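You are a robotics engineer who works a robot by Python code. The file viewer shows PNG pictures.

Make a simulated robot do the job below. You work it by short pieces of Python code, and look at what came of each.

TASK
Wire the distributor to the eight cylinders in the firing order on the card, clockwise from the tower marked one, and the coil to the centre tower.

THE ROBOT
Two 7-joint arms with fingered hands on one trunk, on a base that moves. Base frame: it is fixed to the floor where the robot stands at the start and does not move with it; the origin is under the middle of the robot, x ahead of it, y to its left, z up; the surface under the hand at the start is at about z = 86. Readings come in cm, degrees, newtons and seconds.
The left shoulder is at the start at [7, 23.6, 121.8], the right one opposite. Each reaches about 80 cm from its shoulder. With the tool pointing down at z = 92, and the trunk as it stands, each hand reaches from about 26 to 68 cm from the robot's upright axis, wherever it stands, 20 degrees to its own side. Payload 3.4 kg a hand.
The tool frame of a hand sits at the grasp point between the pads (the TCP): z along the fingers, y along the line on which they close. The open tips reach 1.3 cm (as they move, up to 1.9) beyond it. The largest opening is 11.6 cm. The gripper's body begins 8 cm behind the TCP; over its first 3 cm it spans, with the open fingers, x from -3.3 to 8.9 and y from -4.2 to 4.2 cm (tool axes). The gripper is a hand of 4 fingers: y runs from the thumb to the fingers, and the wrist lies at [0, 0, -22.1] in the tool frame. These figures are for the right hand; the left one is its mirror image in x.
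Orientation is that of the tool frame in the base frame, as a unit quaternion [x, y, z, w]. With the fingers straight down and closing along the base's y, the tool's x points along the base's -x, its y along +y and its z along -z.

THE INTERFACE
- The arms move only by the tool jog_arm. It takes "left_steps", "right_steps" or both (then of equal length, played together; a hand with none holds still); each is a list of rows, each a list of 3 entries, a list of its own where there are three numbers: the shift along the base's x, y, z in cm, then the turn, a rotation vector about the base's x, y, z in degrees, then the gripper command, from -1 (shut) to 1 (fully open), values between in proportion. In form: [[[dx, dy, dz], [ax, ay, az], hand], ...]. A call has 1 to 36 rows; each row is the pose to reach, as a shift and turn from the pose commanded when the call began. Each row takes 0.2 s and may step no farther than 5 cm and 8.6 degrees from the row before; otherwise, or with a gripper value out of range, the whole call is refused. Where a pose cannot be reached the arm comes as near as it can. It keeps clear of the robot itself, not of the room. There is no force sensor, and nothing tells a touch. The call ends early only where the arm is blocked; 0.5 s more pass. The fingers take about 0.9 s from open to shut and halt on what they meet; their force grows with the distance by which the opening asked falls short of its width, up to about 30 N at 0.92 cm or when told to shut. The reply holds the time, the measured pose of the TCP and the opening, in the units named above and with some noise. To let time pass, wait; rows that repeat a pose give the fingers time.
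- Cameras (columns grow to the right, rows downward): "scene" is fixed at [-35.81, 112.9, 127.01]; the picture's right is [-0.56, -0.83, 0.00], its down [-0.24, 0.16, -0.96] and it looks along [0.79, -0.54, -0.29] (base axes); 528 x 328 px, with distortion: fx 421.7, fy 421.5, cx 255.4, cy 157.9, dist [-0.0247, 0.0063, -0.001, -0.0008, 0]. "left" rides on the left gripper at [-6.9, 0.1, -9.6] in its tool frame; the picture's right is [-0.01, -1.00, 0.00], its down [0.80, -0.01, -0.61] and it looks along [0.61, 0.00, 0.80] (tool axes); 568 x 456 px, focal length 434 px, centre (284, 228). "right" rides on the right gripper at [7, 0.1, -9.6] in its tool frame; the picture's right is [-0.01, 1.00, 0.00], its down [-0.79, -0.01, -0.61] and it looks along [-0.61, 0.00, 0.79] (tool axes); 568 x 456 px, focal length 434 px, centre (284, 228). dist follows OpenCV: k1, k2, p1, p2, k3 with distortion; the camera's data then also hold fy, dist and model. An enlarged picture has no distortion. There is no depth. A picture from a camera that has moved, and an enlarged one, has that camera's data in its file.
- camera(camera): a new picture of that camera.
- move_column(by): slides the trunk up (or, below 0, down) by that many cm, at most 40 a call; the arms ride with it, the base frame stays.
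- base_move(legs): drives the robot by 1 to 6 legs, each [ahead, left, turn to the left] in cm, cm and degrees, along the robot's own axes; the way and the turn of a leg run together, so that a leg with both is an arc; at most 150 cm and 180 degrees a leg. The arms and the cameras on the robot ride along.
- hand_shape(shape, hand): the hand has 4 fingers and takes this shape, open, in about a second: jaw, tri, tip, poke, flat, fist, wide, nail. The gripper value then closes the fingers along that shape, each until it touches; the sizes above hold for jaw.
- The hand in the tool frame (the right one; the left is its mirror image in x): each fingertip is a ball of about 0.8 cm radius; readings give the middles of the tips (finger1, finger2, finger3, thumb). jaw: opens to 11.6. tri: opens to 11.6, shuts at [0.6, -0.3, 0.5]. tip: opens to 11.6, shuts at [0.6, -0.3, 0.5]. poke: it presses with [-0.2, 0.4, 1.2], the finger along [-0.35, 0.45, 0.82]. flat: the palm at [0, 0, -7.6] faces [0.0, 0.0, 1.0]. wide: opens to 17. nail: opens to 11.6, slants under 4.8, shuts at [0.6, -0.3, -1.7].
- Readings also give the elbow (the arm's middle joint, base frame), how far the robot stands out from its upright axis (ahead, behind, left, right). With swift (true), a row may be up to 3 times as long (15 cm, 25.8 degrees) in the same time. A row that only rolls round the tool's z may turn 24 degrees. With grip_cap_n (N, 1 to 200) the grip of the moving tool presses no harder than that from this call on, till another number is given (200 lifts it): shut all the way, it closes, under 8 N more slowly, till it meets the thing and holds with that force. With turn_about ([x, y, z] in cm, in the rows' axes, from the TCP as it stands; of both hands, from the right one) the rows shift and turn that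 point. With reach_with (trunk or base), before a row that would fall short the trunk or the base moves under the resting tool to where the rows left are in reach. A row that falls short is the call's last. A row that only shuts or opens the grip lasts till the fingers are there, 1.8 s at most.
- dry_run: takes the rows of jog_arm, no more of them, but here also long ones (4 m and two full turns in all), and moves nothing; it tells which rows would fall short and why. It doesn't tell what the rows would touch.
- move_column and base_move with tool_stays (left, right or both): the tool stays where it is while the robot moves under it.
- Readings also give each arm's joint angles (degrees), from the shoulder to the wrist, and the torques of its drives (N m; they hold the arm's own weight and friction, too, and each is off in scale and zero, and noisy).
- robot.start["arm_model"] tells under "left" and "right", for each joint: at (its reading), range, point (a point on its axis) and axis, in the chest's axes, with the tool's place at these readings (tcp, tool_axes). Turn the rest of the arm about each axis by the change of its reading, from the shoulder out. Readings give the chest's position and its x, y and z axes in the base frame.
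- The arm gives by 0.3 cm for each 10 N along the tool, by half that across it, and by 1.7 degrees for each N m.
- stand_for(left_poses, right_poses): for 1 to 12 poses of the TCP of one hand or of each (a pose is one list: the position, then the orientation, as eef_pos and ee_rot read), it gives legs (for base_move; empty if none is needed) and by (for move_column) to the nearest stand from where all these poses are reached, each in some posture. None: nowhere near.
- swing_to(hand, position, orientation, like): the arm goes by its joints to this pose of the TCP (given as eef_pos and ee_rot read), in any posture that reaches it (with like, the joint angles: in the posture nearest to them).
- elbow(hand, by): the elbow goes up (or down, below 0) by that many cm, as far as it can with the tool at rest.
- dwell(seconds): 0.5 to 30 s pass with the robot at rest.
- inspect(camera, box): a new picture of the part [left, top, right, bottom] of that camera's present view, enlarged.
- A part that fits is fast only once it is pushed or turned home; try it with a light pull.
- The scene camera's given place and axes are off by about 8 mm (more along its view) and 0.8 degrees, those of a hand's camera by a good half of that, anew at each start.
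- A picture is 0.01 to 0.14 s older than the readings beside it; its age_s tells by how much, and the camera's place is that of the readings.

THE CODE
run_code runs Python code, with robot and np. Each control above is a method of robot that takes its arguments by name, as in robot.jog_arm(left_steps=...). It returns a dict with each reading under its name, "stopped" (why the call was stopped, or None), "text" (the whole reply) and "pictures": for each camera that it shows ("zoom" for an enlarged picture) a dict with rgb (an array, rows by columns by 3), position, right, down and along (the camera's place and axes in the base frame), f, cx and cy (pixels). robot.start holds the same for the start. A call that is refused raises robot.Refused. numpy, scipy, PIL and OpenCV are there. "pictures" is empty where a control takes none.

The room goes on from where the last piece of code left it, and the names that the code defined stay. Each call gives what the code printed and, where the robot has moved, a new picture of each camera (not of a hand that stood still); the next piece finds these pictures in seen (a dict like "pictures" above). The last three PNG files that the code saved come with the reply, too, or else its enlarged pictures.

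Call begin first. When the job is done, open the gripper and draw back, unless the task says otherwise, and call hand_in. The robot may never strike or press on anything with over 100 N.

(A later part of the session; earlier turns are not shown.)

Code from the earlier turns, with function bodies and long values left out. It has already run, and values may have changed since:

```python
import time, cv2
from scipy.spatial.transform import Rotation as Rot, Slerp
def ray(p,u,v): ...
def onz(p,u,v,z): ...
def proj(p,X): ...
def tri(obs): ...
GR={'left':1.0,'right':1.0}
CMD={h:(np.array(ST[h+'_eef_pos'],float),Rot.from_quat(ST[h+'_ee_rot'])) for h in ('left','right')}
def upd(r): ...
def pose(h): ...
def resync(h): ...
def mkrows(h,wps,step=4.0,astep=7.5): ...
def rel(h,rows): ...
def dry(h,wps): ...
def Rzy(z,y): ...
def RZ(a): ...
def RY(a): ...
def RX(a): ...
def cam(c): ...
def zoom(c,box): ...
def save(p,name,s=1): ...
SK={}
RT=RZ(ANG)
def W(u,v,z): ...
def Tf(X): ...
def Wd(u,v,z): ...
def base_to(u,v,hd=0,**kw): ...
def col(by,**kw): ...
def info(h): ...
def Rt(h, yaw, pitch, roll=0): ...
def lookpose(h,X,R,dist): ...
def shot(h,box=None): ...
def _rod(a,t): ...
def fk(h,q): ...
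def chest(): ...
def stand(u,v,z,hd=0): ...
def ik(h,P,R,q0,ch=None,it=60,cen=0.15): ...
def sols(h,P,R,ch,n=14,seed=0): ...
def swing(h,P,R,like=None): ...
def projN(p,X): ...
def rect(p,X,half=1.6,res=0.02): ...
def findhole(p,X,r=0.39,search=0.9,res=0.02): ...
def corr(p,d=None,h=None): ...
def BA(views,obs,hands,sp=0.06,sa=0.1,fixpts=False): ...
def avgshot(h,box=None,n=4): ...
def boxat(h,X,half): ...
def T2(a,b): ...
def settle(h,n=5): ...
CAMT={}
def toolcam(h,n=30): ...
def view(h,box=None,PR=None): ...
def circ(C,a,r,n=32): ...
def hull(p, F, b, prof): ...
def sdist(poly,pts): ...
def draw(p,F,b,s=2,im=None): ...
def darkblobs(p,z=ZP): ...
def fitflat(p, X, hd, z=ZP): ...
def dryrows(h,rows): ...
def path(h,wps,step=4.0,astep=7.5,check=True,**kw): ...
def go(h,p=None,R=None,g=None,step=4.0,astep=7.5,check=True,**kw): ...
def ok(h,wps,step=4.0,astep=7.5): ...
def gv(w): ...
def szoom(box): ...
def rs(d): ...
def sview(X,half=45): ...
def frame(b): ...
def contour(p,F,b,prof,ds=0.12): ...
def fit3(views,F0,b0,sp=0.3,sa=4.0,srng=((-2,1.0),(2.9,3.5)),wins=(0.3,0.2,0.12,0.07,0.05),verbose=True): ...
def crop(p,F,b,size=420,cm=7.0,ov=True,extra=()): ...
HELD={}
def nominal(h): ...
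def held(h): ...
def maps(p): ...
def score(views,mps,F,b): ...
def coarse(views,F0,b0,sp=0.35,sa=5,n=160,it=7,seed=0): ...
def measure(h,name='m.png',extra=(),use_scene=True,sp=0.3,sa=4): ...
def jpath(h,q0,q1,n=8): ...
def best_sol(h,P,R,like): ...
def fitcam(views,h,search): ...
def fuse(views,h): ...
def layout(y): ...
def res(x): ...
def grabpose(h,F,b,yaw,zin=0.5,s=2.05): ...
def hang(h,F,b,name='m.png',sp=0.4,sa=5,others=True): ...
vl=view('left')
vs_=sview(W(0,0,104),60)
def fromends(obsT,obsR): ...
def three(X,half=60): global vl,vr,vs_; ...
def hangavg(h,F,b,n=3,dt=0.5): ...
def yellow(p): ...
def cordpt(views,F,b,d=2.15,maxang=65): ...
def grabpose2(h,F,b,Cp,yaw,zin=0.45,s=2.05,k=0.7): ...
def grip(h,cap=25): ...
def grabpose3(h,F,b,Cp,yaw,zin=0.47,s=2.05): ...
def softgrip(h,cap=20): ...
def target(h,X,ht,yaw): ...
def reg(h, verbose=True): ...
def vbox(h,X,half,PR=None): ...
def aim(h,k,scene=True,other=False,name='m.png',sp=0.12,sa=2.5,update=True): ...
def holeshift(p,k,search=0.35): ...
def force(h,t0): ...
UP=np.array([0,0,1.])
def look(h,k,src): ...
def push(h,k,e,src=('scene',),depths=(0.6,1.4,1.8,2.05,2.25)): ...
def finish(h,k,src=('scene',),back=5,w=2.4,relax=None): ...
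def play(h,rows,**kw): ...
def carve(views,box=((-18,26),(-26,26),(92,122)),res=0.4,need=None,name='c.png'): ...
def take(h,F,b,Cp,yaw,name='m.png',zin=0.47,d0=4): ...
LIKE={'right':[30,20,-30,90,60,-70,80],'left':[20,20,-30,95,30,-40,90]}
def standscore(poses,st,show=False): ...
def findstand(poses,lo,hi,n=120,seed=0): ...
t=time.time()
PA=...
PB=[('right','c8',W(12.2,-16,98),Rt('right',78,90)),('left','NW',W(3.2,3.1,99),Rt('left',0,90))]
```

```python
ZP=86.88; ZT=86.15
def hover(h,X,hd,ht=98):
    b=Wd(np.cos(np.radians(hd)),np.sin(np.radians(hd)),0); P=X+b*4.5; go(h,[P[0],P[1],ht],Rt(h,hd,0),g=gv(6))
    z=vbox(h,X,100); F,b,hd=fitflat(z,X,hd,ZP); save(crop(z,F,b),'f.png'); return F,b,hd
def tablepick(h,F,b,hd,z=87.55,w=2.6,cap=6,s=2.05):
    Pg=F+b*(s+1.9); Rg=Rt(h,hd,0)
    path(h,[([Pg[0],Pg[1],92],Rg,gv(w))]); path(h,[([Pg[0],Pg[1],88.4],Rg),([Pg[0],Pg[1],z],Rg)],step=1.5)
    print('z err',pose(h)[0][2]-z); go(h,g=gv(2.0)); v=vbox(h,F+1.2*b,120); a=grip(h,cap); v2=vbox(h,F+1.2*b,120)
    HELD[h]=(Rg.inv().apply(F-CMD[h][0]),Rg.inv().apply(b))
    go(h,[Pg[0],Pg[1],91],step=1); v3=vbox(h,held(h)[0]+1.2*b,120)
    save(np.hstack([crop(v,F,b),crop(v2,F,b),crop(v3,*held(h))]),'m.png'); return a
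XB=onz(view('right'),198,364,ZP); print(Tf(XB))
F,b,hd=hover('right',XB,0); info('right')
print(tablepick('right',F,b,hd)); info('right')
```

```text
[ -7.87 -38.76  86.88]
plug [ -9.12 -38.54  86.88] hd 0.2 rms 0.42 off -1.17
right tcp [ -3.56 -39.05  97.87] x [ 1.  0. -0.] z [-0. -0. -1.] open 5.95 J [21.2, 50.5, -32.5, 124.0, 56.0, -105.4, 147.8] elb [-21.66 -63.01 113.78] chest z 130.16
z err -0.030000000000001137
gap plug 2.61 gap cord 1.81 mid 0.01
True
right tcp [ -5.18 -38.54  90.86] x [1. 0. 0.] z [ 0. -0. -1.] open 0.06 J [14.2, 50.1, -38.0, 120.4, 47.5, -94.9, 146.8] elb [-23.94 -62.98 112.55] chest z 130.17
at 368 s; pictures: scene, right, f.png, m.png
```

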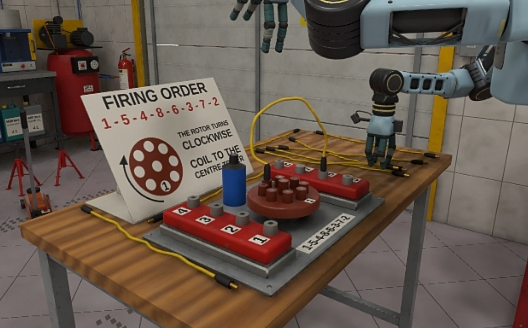

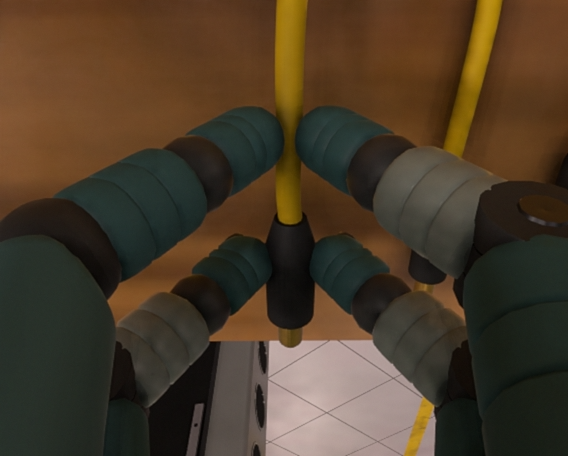

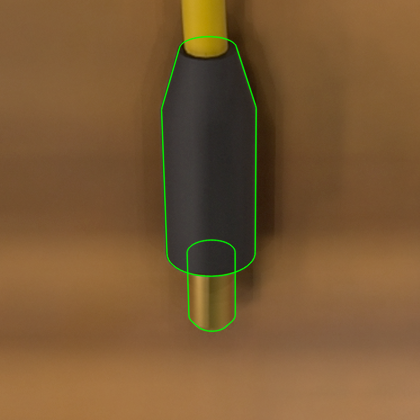

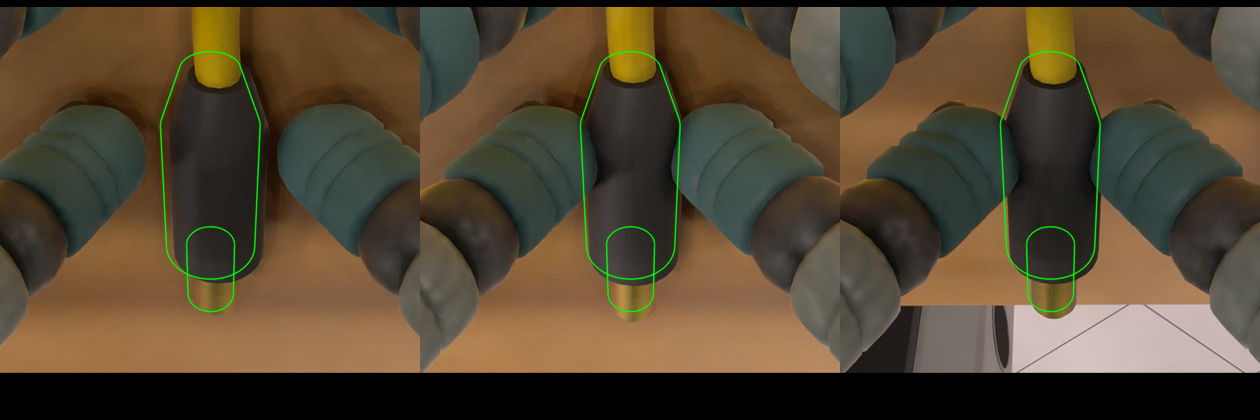

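```python
wps=[(W(0,-39,105),Rt('right',5,15)),(W(4,-38,122),Rt('right',30,55)),(W(2,-36,134),Rt('right',60,85)),(W(1,-34,140),Rt('right',78,90))]
print(ok('right',wps,step=2,astep=6))
path('right',wps,step=2,astep=6); info('right')
print(ok('left',[(W(2,0,124),Rt('left',5,70,-30)),(W(-5,-19,117),Rt('left',10,88))]))
```

```text
(False, 'right hand would fall short: row 14, 15, 16, 17, 18, 19 (row 14: joint 4 at its end (1 is at the shoulder); short by 1.0 cm and 3.0 degrees; another posture of the arm reaches the last pose; with reach_with the robot looks for a place from which the rows are in reach)')
Traceback (most recent call last):
  File "code84", line 4, in <module>
    path('right',wps,step=2,astep=6); info('right')
    ~~~~^^^^^^^^^^^^^^^^^^^^^^^^^^^^
  File "code25", line 10, in path
    if not o: raise RuntimeError('dry: '+t[:330])
              ^^^^^^^^^^^^^^^^^^^^^^^^^^^^^^^^^^^
RuntimeError: dry: right hand would fall short: row 14, 15, 16, 17, 18, 19 (row 14: joint 4 at its end (1 is at the shoulder); short by 1.0 cm and 3.0 degrees; another posture of the arm reaches the last pose; with reach_with the robot looks for a place from which the rows are in reach)
at 368 s; pictures: scene
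```

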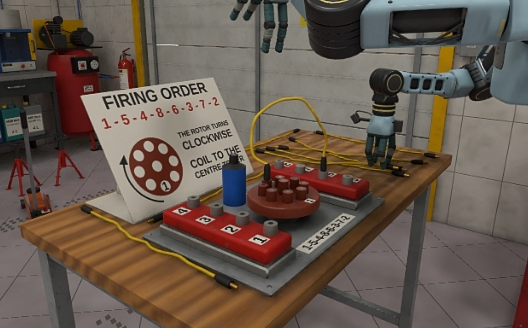

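```python
def tryall(h,cands,step=2,astep=6):
    for i,w in enumerate(cands):
        o,t=ok(h,w,step,astep); print(i,t[:140])
        if o: return w
c=[[(W(4,-37,102),Rt('right',25,15)),(W(8,-35,120),Rt('right',60,55)),(W(4,-33,134),Rt('right',78,85)),(W(2,-33,140),Rt('right',80,90))],
   [(W(6,-36,102),Rt('right',35,15)),(W(10,-33,120),Rt('right',75,60)),(W(3,-32,139),Rt('right',85,90))]]
w=tryall('right',c)
if w: path('right',w,step=2,astep=6); info('right')
print(ok('left',[(W(4,-4,124),Rt('left',5,70,-30)),(W(-3,-19,117),Rt('left',10,88))]))
```

```text
0 every row is in reach
right tcp [  1.75 -33.1  139.87] x [-0.  0.  1.] z [ 0.18  0.98 -0.  ] open 0.1 J [29.7, 48.0, 11.3, 118.2, 118.8, -66.1, 62.6] elb [-19.37 -62.99 116.32] chest z 130.14
(True, 'every row is in reach')
at 376 s; pictures: scene, right
```

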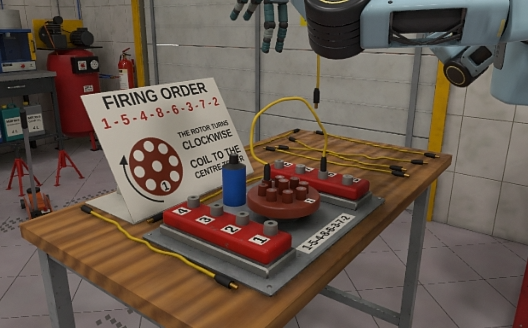

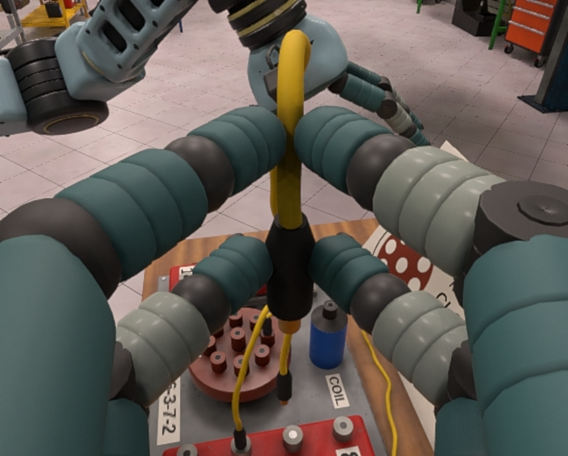

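```python
def scn(): return corr(dict(cam('scene'),hand='scene'))
Xh,e=tri([(scn(),316,96),(view('right'),284,386)]); print(Tf(Xh),e)
Fh,bh=Xh-1.7*UP,UP.copy()
Pg,Rg,zg=grabpose('left',Fh,bh,10)
w=tryall('left',[[(W(2,-2,124),Rt('left',5,70,-30),gv(4)),(Pg-zg*8+Wd(0,6,3),Rg),(Pg-zg*7,Rg)]],step=4,astep=7.5)
if w:
    path('left',w); info('left'); upd(robot.dwell(seconds=3)); Fh,bh=hang('left',Fh,bh,sp=0.6,sa=6)
```

```text
[  4.2  -18.97 110.86] [0.13387187012267668, 0.1338718701226555]
0 left hand would fall short: row 14 (row 14: joint 4 at its end (1 is at the shoulder); short by 3.3 cm and 7.0 degrees; another posture of t
at 378 s; pictures: scene
```

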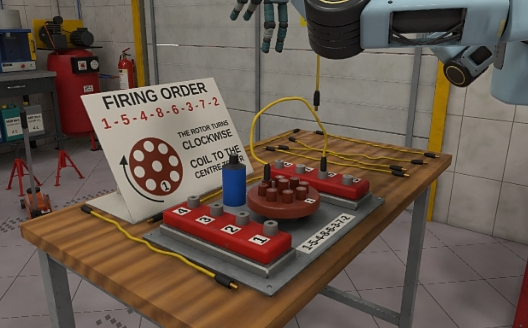

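```python
c=[]
for yw in (20,30):
    Pg,Rg,zg=grabpose('left',Fh,bh,yw)
    c.append([(W(3,-9,124),Rt('left',yw/2,65,-30),gv(4)),(Pg-zg*8+Wd(0,2,5),Rg),(Pg-zg*7,Rg)])
w=tryall('left',c,step=4,astep=7.5)
if w:
    path('left',w); info('left'); upd(robot.dwell(seconds=3)); Fh,bh=hang('left',Fh,bh,sp=0.6,sa=6)
```

```text
0 every row is in reach
left tcp [ -2.86 -21.76 113.07] x [-0. -0. -1.] z [ 0.94  0.35 -0.  ] open 3.89 J [22.0, -3.5, -80.7, 104.4, -70.3, -97.7, 159.8] elb [-31.28  -1.07 105.3 ] chest z 130.17
fit n [134, 144] med cm 0.01
hang score 9.9 [  4.22 -19.46 108.13] [-0.01 -0.01  1.  ]
at 386 s; pictures: scene, right, left, m.png
```

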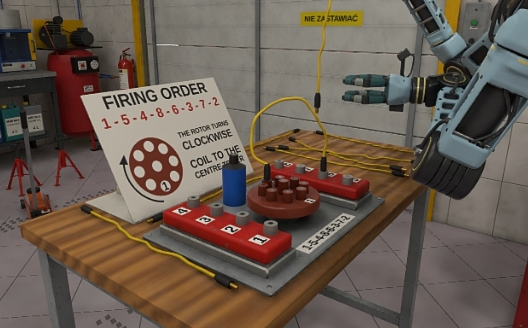

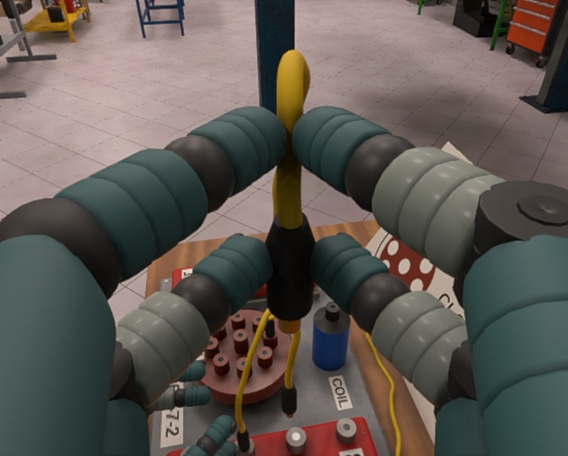

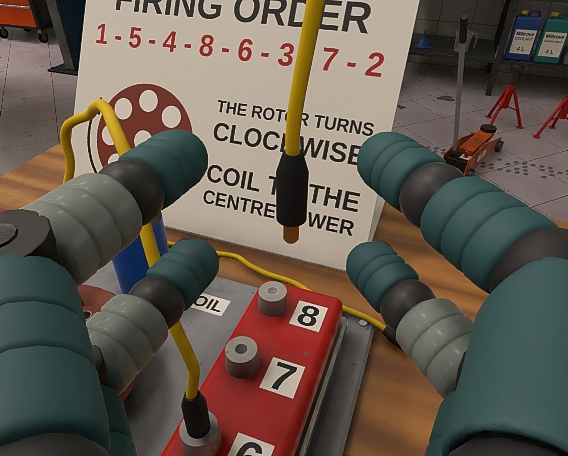

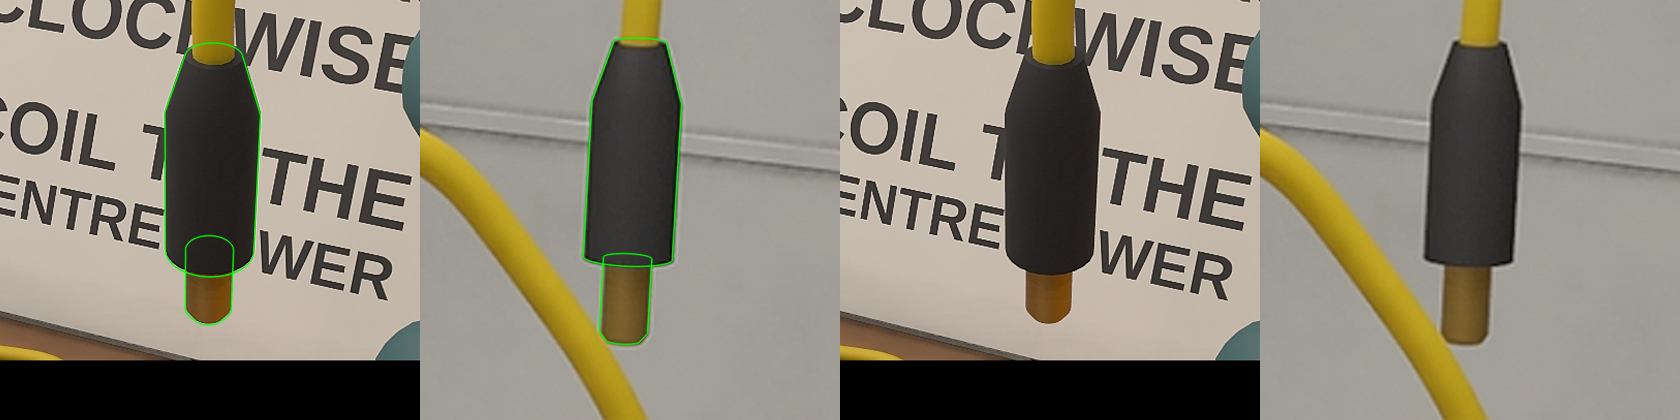

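```python
def meas_hang(h,F,b,n=2):
    F,b=hangavg(h,F,b,n); Cp,q=cordpt([view(h),sview(F+3*b,44)],F,b,d=2.25); off=RT.inv().apply(Cp-F-5.85*b); print('cord off',off,round(q,2)); return F,b,Cp,off
Fh,bh,Cp,off=meas_hang('left',Fh,bh)
if np.linalg.norm(off)<0.6: print(take('left',Fh,bh,Fh+5.85*bh,20)); info('left')
```

```text
fit n [134, 144] med cm 0.01
hang score 9.9 [  4.21 -19.47 108.11] [-0.01 -0.01  1.  ]
fit n [134, 143] med cm 0.01
hang score 9.9 [  4.21 -19.47 108.1 ] [-0.01 -0.01  1.  ]
cord off [ 0.02 -0.06 -0.  ] 0.3
gap plug 2.5 gap cord 2.0 mid -0.08
gap plug 2.28 gap cord 2.0 mid -0.06
True
left tcp [  3.56 -19.83 112.04] x [ 0.01  0.   -1.  ] z [0.94 0.34 0.01] open 0.03 J [23.5, -3.3, -71.7, 97.0, -67.9, -86.9, 163.6] elb [-30.11  -0.37 105.68] chest z 130.2
at 394 s; pictures: scene, left, h.png, m.png
```

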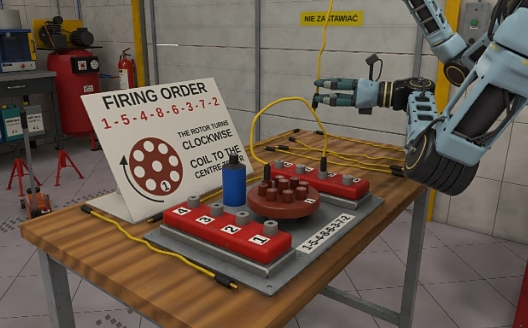

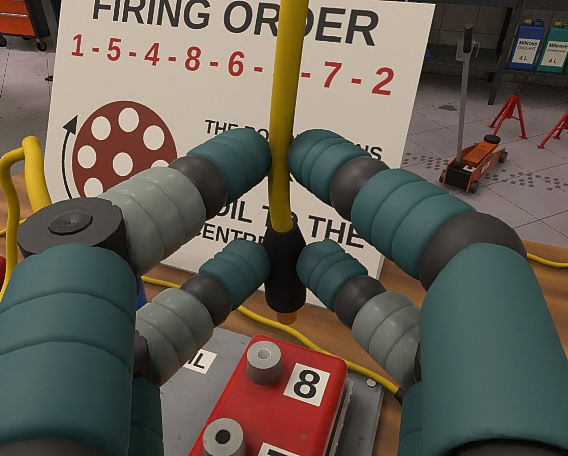

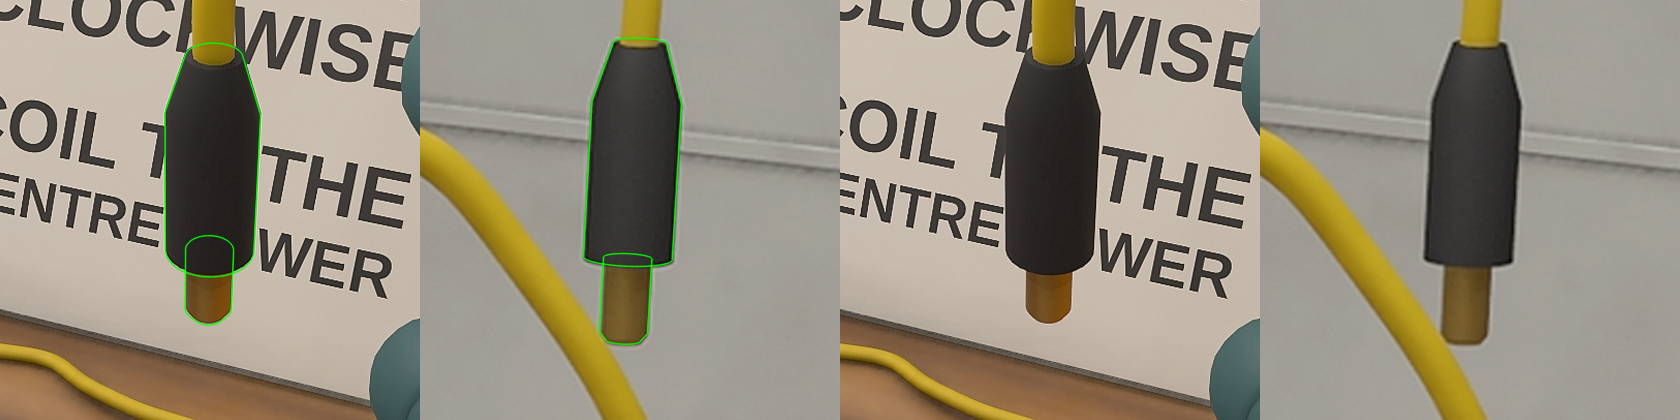

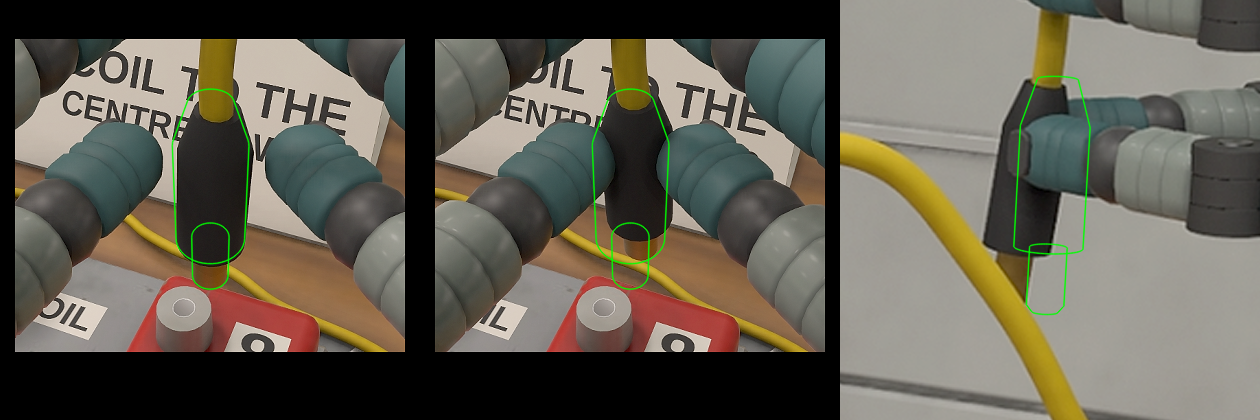

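```python
RES={'left':[],'right':[]}
_play=play
def play(h,rows,**kw):
    p0=CMD[h][0].copy(); r=_play(h,rows,**kw); P,R=CMD[h]; p,Rm=pose(h)
    if np.linalg.norm(P-p0)>0.25 and np.linalg.norm(p-P)<0.45 and not CONTACT[0]:
        pc=shot(h)[0]['position']-R.apply(CAMT[h][0])
        RES[h].append(np.r_[(p+pc)/2-P,(Rm*R.inv()).as_rotvec()]); RES[h]=RES[h][-8:]
    return r
CONTACT=[False]
def resync(h): CMD[h]=pose(h); RES[h]=[]
def debias(h):
    if not RES[h]: return
    m=np.mean(RES[h],0); n=len(RES[h]); m=m*n/(n+0.4); CMD[h]=(CMD[h][0]+m[:3],Rot.from_rotvec(m[3:])*CMD[h][1]); RES[h]=[x-m for x in RES[h]]
    print('debias',h,n,RT.inv().apply(m[:3]),np.degrees(m[3:]))
go('left',g=gv(3.0)); P,R=CMD['left']; zg=R.apply([0,0,1.])
for d_ in (2,4,6,7): go('left',P-zg*d_,R,step=1.5)
debias('left'); upd(robot.dwell(seconds=2))
Fh,bh,Cp,off=meas_hang('left',Fh,bh)
```

```text
debias left 4 [-0.17 -0.11  0.05] [-0.08  0.09  0.13]
fit n [131, 144] med cm 0.01
hang score 9.8 [  4.2  -19.75 107.8 ] [0.01 0.   1.  ]
fit n [131, 144] med cm 0.011
hang score 9.8 [  4.22 -19.75 107.8 ] [0.01 0.   1.  ]
cord off [-0.07 -0.12 -0.  ] 0.29
at 402 s; pictures: scene, left, h.png
```

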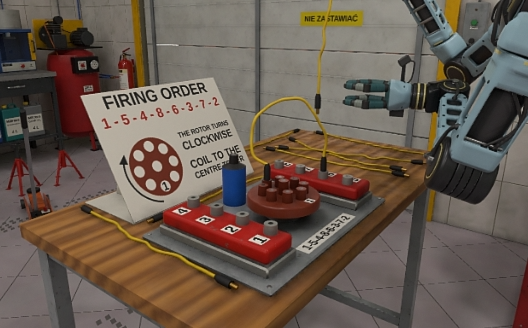

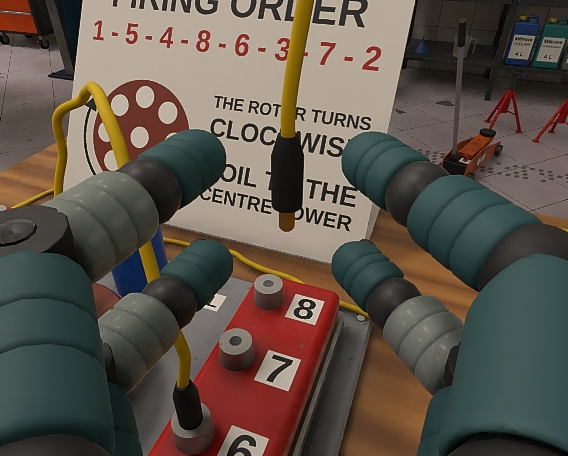

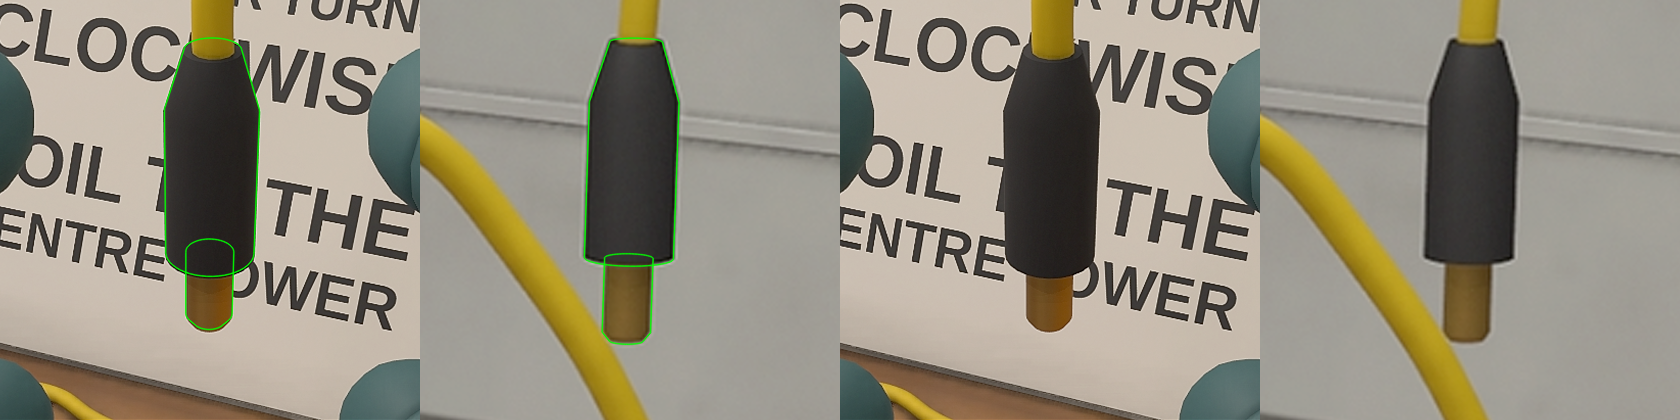

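```python
print(take('left',Fh,bh,Fh+5.85*bh,20,zin=0.35)); info('left')
```

```text
gap plug 2.65 gap cord 1.85 mid -0.07
gap plug 2.4 gap cord 1.77 mid -0.12
True
left tcp [  4.   -19.9  111.76] x [-0.01  0.   -1.  ] z [ 0.94  0.34 -0.01] open 0.04 J [22.7, -4.2, -70.3, 96.6, -67.3, -85.9, 162.3] elb [-30.36  -0.53 105.46] chest z 130.16
at 408 s; pictures: scene, left, m.png
```

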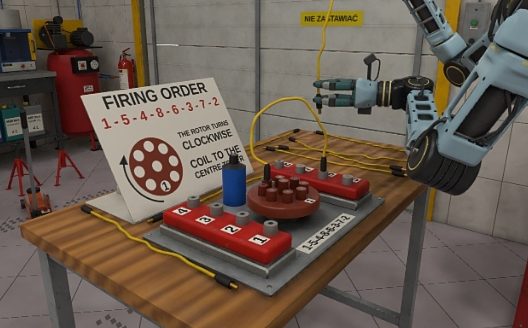

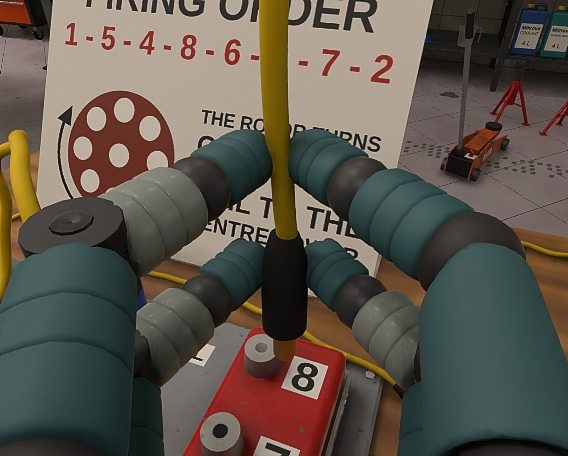

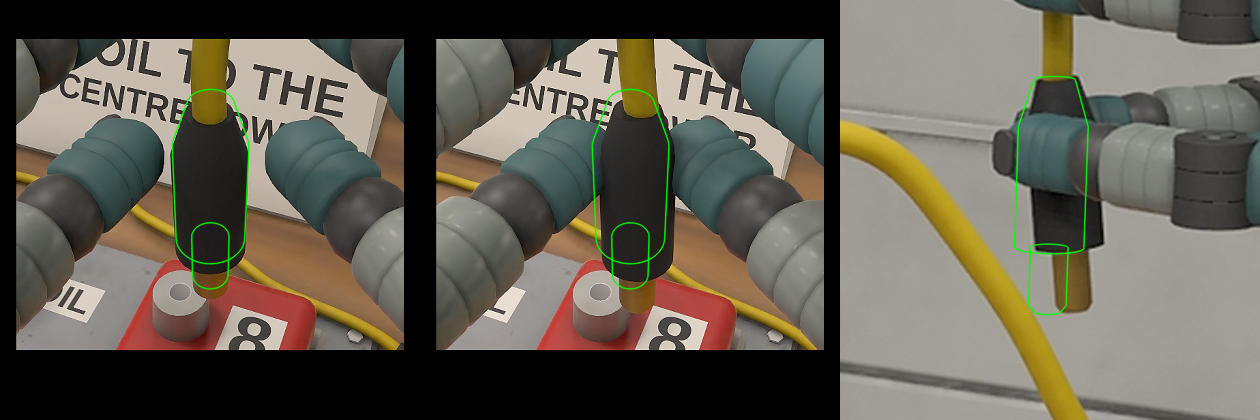

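```python
def path2(wl,wr,step=2.5,astep=5,**kw):
    a=mkrows('left',wl,step,astep); b=mkrows('right',wr,step,astep); n=max(len(a),len(b))
    def rsm(h,rows):
        rows=[(CMD[h][0],CMD[h][1],GR[h])]+rows; m=len(rows)-1; out=[]
        for i in range(1,n+1):
            t=i*m/n; j=min(int(t),m-1); f=t-j; p0,R0,_=rows[j]; p1,R1,g=rows[j+1]
            out.append((p0+(p1-p0)*f,Rot.from_rotvec((R1*R0.inv()).as_rotvec()*f)*R0,g))
        return out
    a,b=rsm('left',a),rsm('right',b)
    while a:
        ca,a,cb,b=a[:36],a[36:],b[:36],b[36:]
        args=dict(left_steps=rel('left',ca),right_steps=rel('right',cb)); t=robot.dry_run(**args)['text']
        if not t.startswith('every'): raise RuntimeError('dry: '+t[:400])
        r=upd(robot.jog_arm(**args,**kw))
        if r.get('stopped') or 'short' in r['text']:
            resync('left'); resync('right'); raise RuntimeError('ended early '+str([l for l in r['text'].split('\n') if 'short' in l or 'block' in l]))
        for h,c in (('left',ca),('right',cb)): CMD[h]=c[-1][:2]; GR[h]=c[-1][2]
HELD['left']=(np.array([3.95,0,-0.1]),np.array([-0.993,0,0.12]))
path2([(W(3,-18,120),Rt('left',12,90)),(W(2,5,120),Rt('left',-10,90)),(W(2.5,4,108),Rt('left',-15,90))],
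      [(W(3,-32,140),Rt('right',80,90)),(W(8,-22,132),Rt('right',80,90)),(W(11,-17,118),Rt('right',80,90))])
info('left'); info('right')
vs=measure('left',sp=0.2)
```

```text
left tcp [  2.57   3.9  107.91] x [-0. -0. -1.] z [ 0.97 -0.26 -0.  ] open 0.02 J [-15.5, 39.7, -12.9, 122.1, -17.8, -5.1, 140.5] elb [-48.43  17.99 108.94] chest z 130.22
right tcp [ 10.84 -17.12 117.72] x [-0.  0.  1.] z [ 0.17  0.98 -0.  ] open 0.11 J [26.1, 24.4, -18.3, 96.0, 103.4, -52.8, 28.8] elb [-18.67 -52.44 108.43] chest z 130.22
fit n [97, 75] med cm 0.012
left score 6.0 in hand F [ 3.99 -0.2  -0.51] b [-0.982, -0.008, 0.19] tip [  1.7    4.02 102.64]
at 413 s; pictures: scene, right, left, m.png
```

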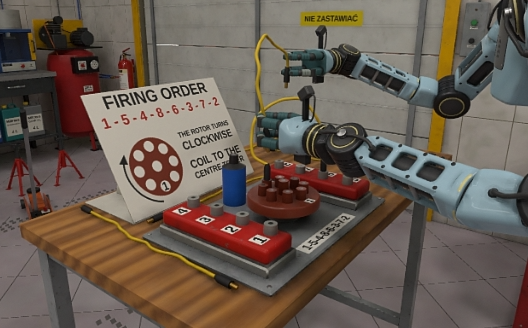

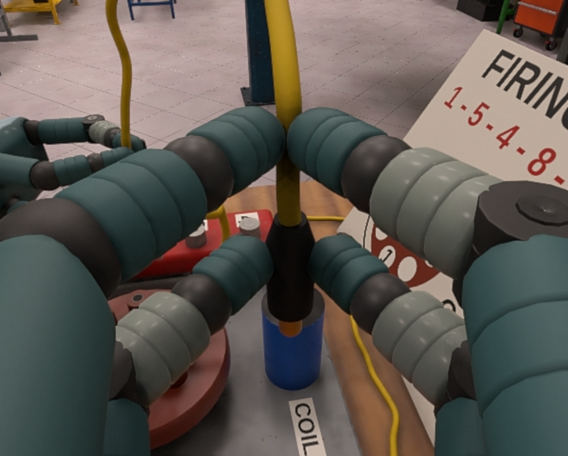

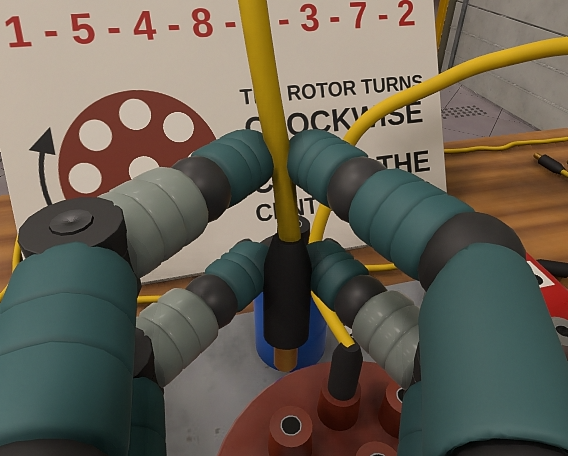

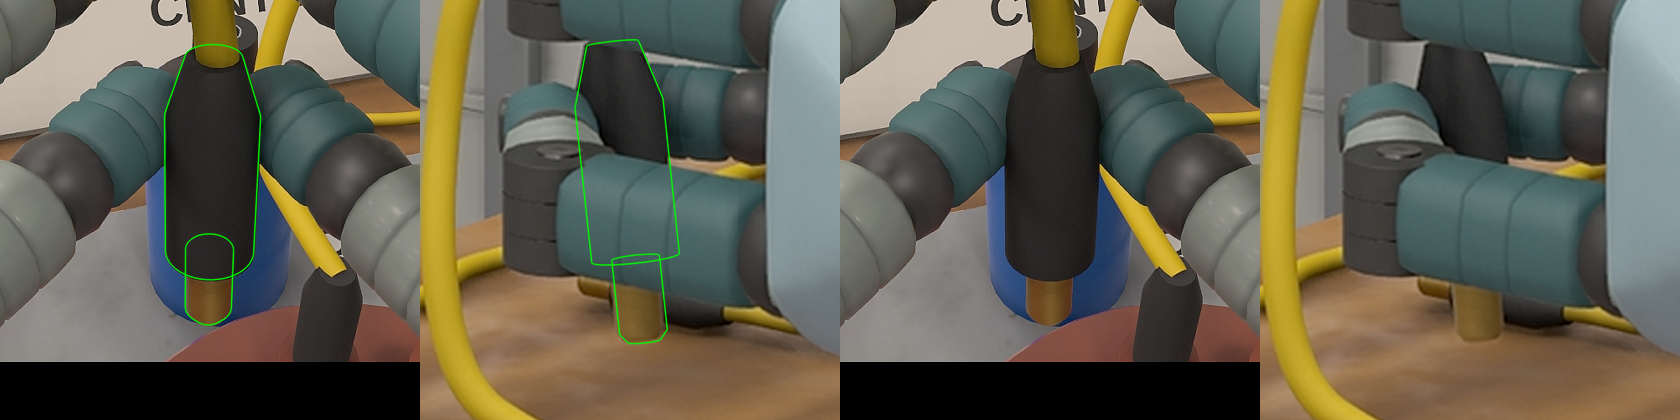

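```python
go('left',g=-1,grip_cap_n=6)
path2([(W(1,6,112),Rt('left',10,90))],[(W(6,-14,130),Rt('right',80,90)),(W(-1,-8,140),Rt('right',80,90))],step=2)
go('left',g=gv(3.2)); P,R=CMD['left']; zg=R.apply([0,0,1.])
o,t=ok('left',[(P-zg*6.5,R)]); print(t[:200])
for d_ in (2,4,5.5): go('left',P-zg*d_,R,step=1.5)
debias('left'); upd(robot.dwell(seconds=3)); three(W(1,6,110))
```

```text
every row is in reach
debias left 8 [ 0.03 -0.04 -0.02] [ 0.09  0.05 -0.03]
at 425 s; pictures: scene, right, left, h.png
```

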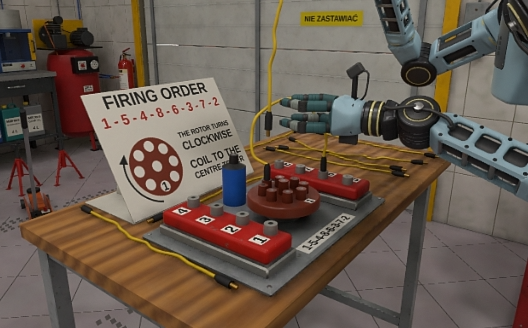

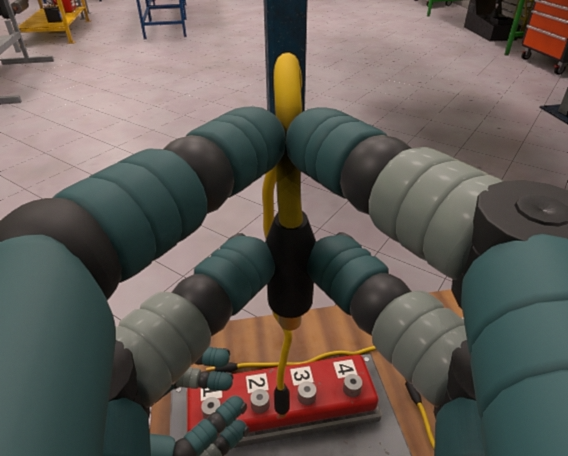

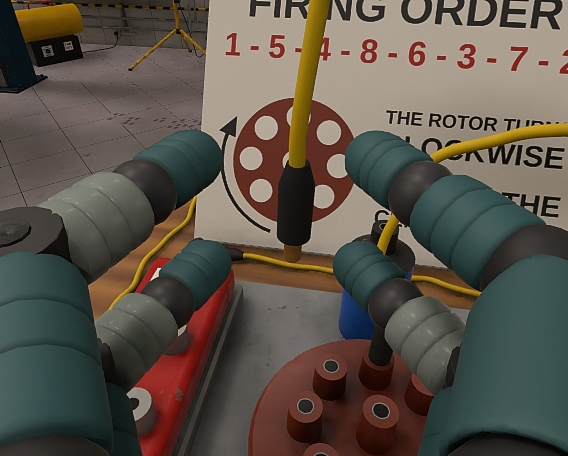

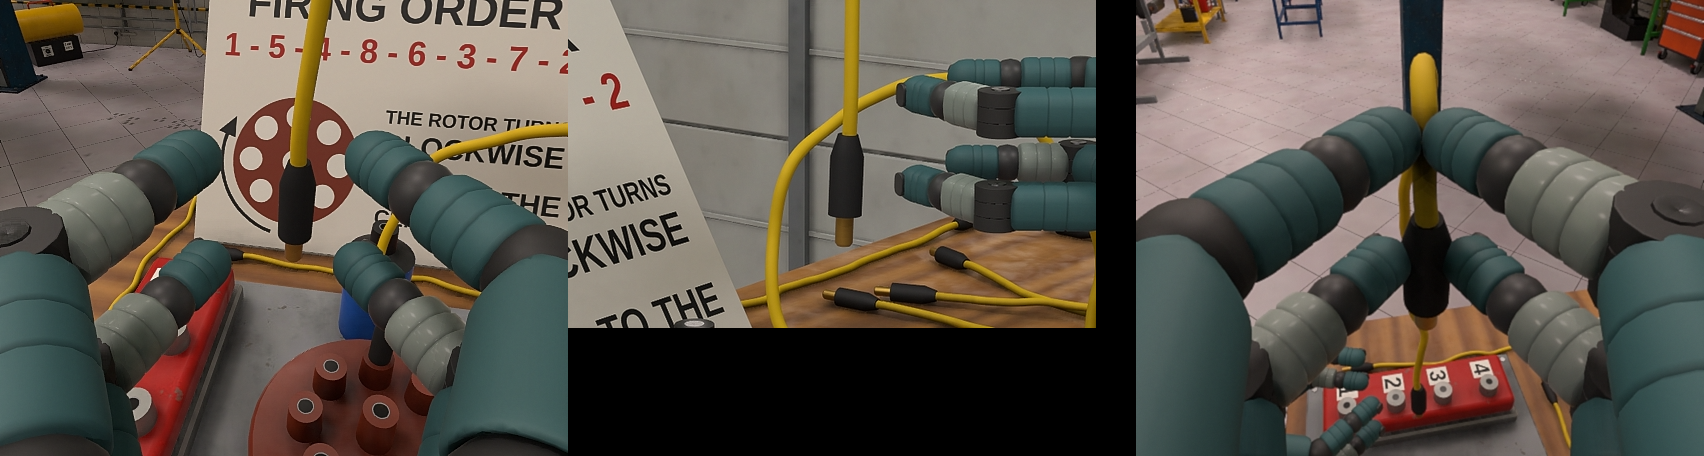

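```python
def inhand(h,F,b):
    P,R=CMD[h]; return R.inv().apply(F+2.05*b-P),R.inv().apply(b)
def ownfit(h,F,b,v=None):
    if v is None: v=vbox(h,F+1.2*b,120)
    F1,b1,sc=coarse([v],F,b,0.15,1.5,n=80,it=5); F1,b1=fit3([v],F1,b1,sp=0.5,sa=1.5,srng=((-2,3.5),),wins=(0.1,0.07,0.05),verbose=False); return F1,b1,v
def take(h,F,b,Cp,yaw,name='m.png',zin=0.47,d0=4,cap=6,close=True):
    Pg,Rg,zg=grabpose3(h,F,b,Cp,yaw,zin=zin)
    path(h,[(Pg-zg*d0,Rg,gv(3.4)),(Pg,Rg)],step=1.5,astep=6)
    go(h,g=gv(2.6)); upd(robot.dwell(seconds=0.5))
    F1,b1,v=ownfit(h,F,b); print('planned',inhand(h,F,b)[0],'own',inhand(h,F1,b1)[0])
    s1=sview(F+b,44); F2,b2=fit3([v,s1],F1,b1,wins=(0.15,0.1,0.07,0.05),verbose=False); print('own+scene',inhand(h,F2,b2)[0])
    ims=[crop(v,F1,b1),crop(s1,F2,b2)]
    HELD[h]=(Rg.inv().apply(F2-Pg),Rg.inv().apply(b2)); a=None
    if close: a,im=shut(h,cap); ims+=im
    save(np.hstack(ims),name); return a
def shut(h,cap=6):
    go(h,g=gv(2.0)); a=grip(h,cap); F,b=held(h); v=vbox(h,F+1.2*b,120); s1=sview(F+b,44)
    F,b,sc=coarse([v,s1],F,b,0.2,4,n=120,it=6); F,b=fit3([v,s1],F,b,wins=(0.1,0.07,0.05),verbose=False); print('after',*inhand(h,F,b))
    P,R=CMD[h]; HELD[h]=(R.inv().apply(F-P),R.inv().apply(b)); return a,[crop(v,F,b),crop(s1,F,b)]
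Fh,bh=fromends([(vl,293,260),(vs_,276,245)],[(vl,298,165),(vs_,281,135)])
Fh,bh,Cp,off=meas_hang('left',Fh,bh)
take('left',Fh,bh,Fh+5.85*bh,15,zin=0.5,close=False)
```

```text
len 4.97 [0.09 0.09 0.06 0.06]
fit n [98, 144] med cm 0.008
hang score 7.6 [  0.36   5.39 107.77] [ 0.   -0.03  1.  ]
fit n [97, 144] med cm 0.008
hang score 8.6 [  0.6    5.41 107.78] [-0.01 -0.03  1.  ]
cord off [ 0.11  0.02 -0.  ] 0.31
planned [ 1.9 -0.   0.5] own [ 1.78 -0.07  0.32]
own+scene [ 1.9  -0.07  0.52]
at 431 s; pictures: scene, left, h.png, m.png
```

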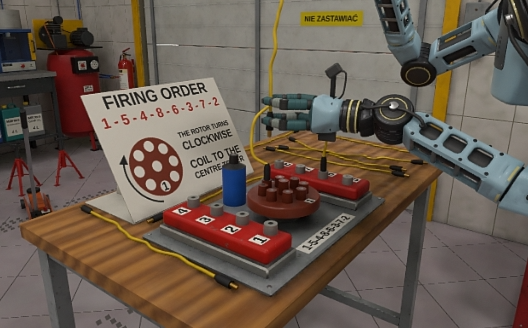

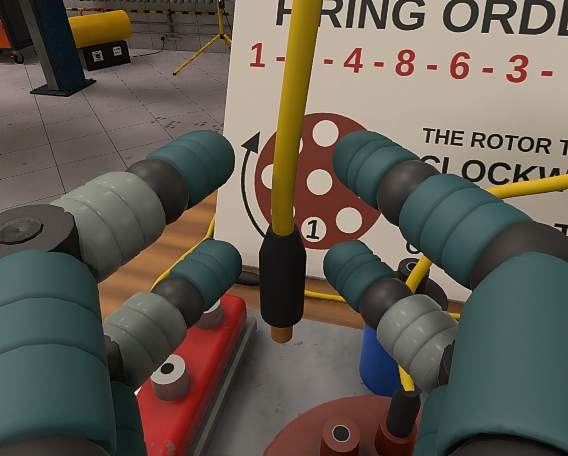

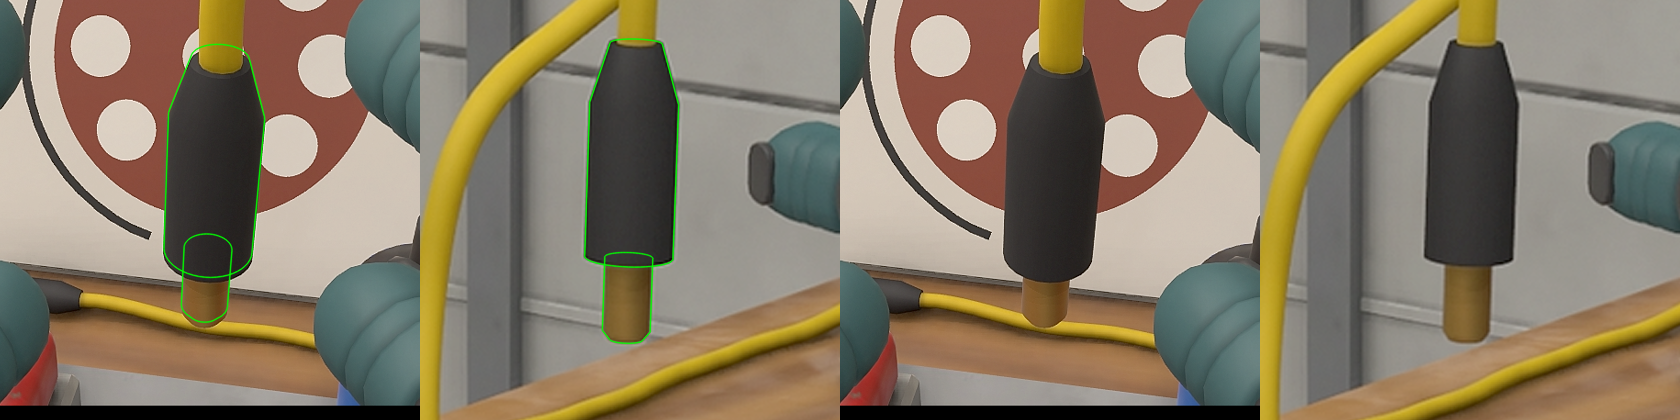

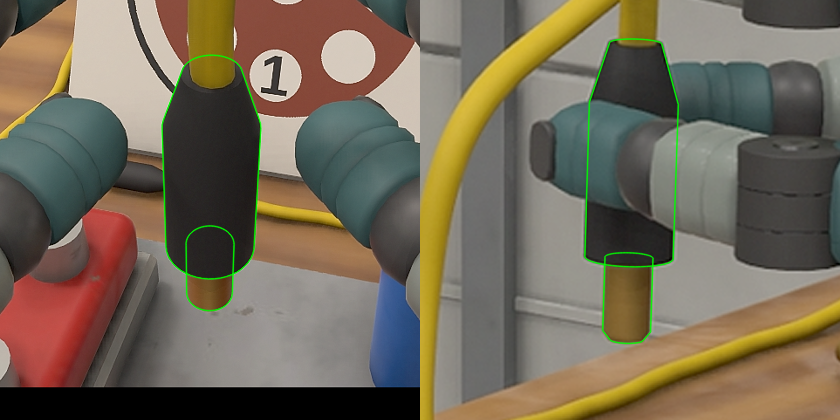

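```python
upd(robot.dwell(seconds=3)); a,ims=shut('left',6); save(np.hstack(ims),'h.png')
if a:
    path2([target('left',SK['NW'],7,0),target('left',SK['NW'],2.0,-5)],[(W(7,-14,130),Rt('right',80,90)),(W(10,-17,115),Rt('right',80,90))],step=2)
    info('left'); e,F,b=aim('left','NW',sp=0.2,sa=4)
```

```text
gap plug 2.69 gap cord 2.02 mid -0.12
after [ 1.9  -0.13  0.59] [-1.    0.03  0.05]
left tcp [  3.07   3.25 102.16] x [ 0.04  0.02 -1.  ] z [ 1.   -0.08  0.04] open 0.01 J [-19.6, 12.2, -8.7, 111.9, -40.0, 3.4, 137.3] elb [-49.73   5.81 103.67] chest z 130.12
left reg ['C', 'NW'] [0.02 0.03 0.05] [-0.02  0.02  0.07] res 0.7
left NW score 4.5 tip-hole [0.14 0.01 1.94] tilt [-0.78 -0.03] inhand [ 1.96 -0.12  0.68]
at 441 s; pictures: scene, right, left, h.png, m.png
```

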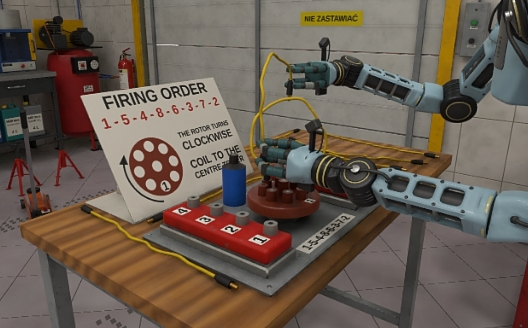

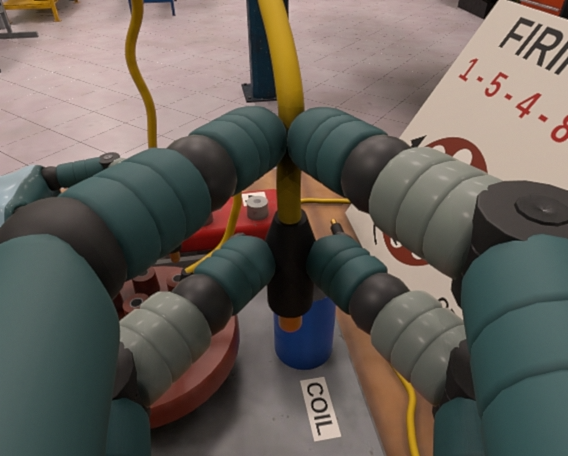

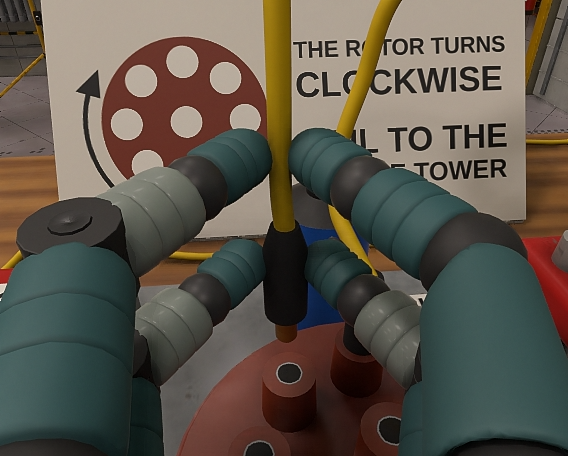

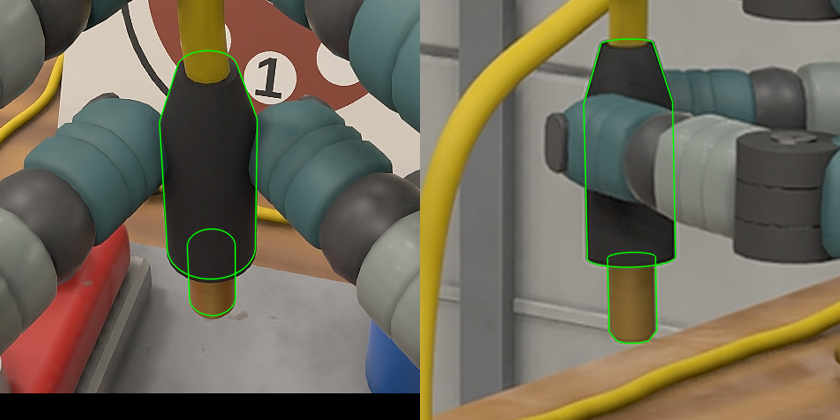

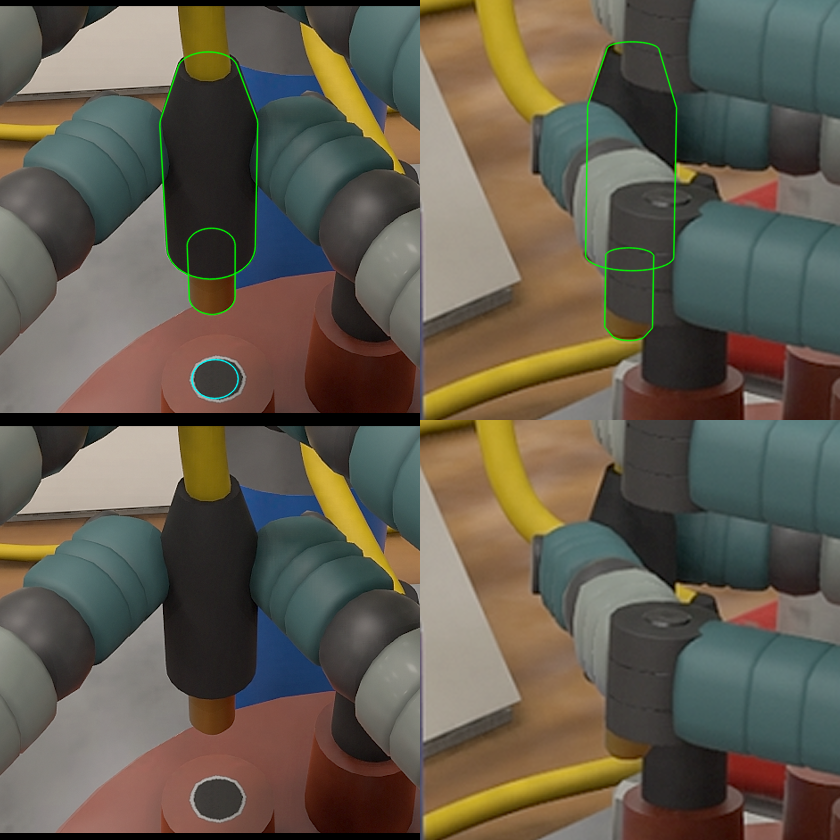

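```python
def target(h,X,ht,yaw,lean=0):
    Fl,bl=HELD[h]; zl=np.array([0,0,1.]); zl=zl-bl*(zl@bl); zl/=np.linalg.norm(zl)
    zw=Wd(np.cos(np.radians(yaw)),np.sin(np.radians(yaw)),0); bw=np.array([0,0,1.])
    A=np.column_stack([bl,zl,np.cross(bl,zl)]); B=np.column_stack([bw,zw,np.cross(bw,zw)]); R=Rot.from_matrix(B@A.T)
    R=Rot.from_rotvec(np.cross(bw,zw)*np.radians(lean))*R    # lean>0 raises the wrist
    return np.array(X)+[0,0,ht]-R.apply(Fl-1.4*bl),R
path('left',[target('left',SK['NW'],0.35,-3,2)],step=0.8); info('left')
e,F,b=aim('left','NW',other=True)
```

```text
left tcp [  3.14   3.31 100.68] x [-0.    0.02 -1.  ] z [ 1.   -0.05 -0.  ] open 0.01 J [-19.6, 11.0, -9.6, 110.8, -40.4, 0.7, 136.2] elb [-49.37   5.41 103.89] chest z 130.12
left reg ['C', 'W', 'coil'] [ 0.02 -0.01  0.05] [ 0.01  0.07 -0.13] res 0.9
right reg: none
left NW score 5.9 tip-hole [-0.   -0.02  0.39] tilt [ 1.29 -0.31] inhand [ 1.92 -0.16  0.63]
at 444 s; pictures: scene, left, m.png
```

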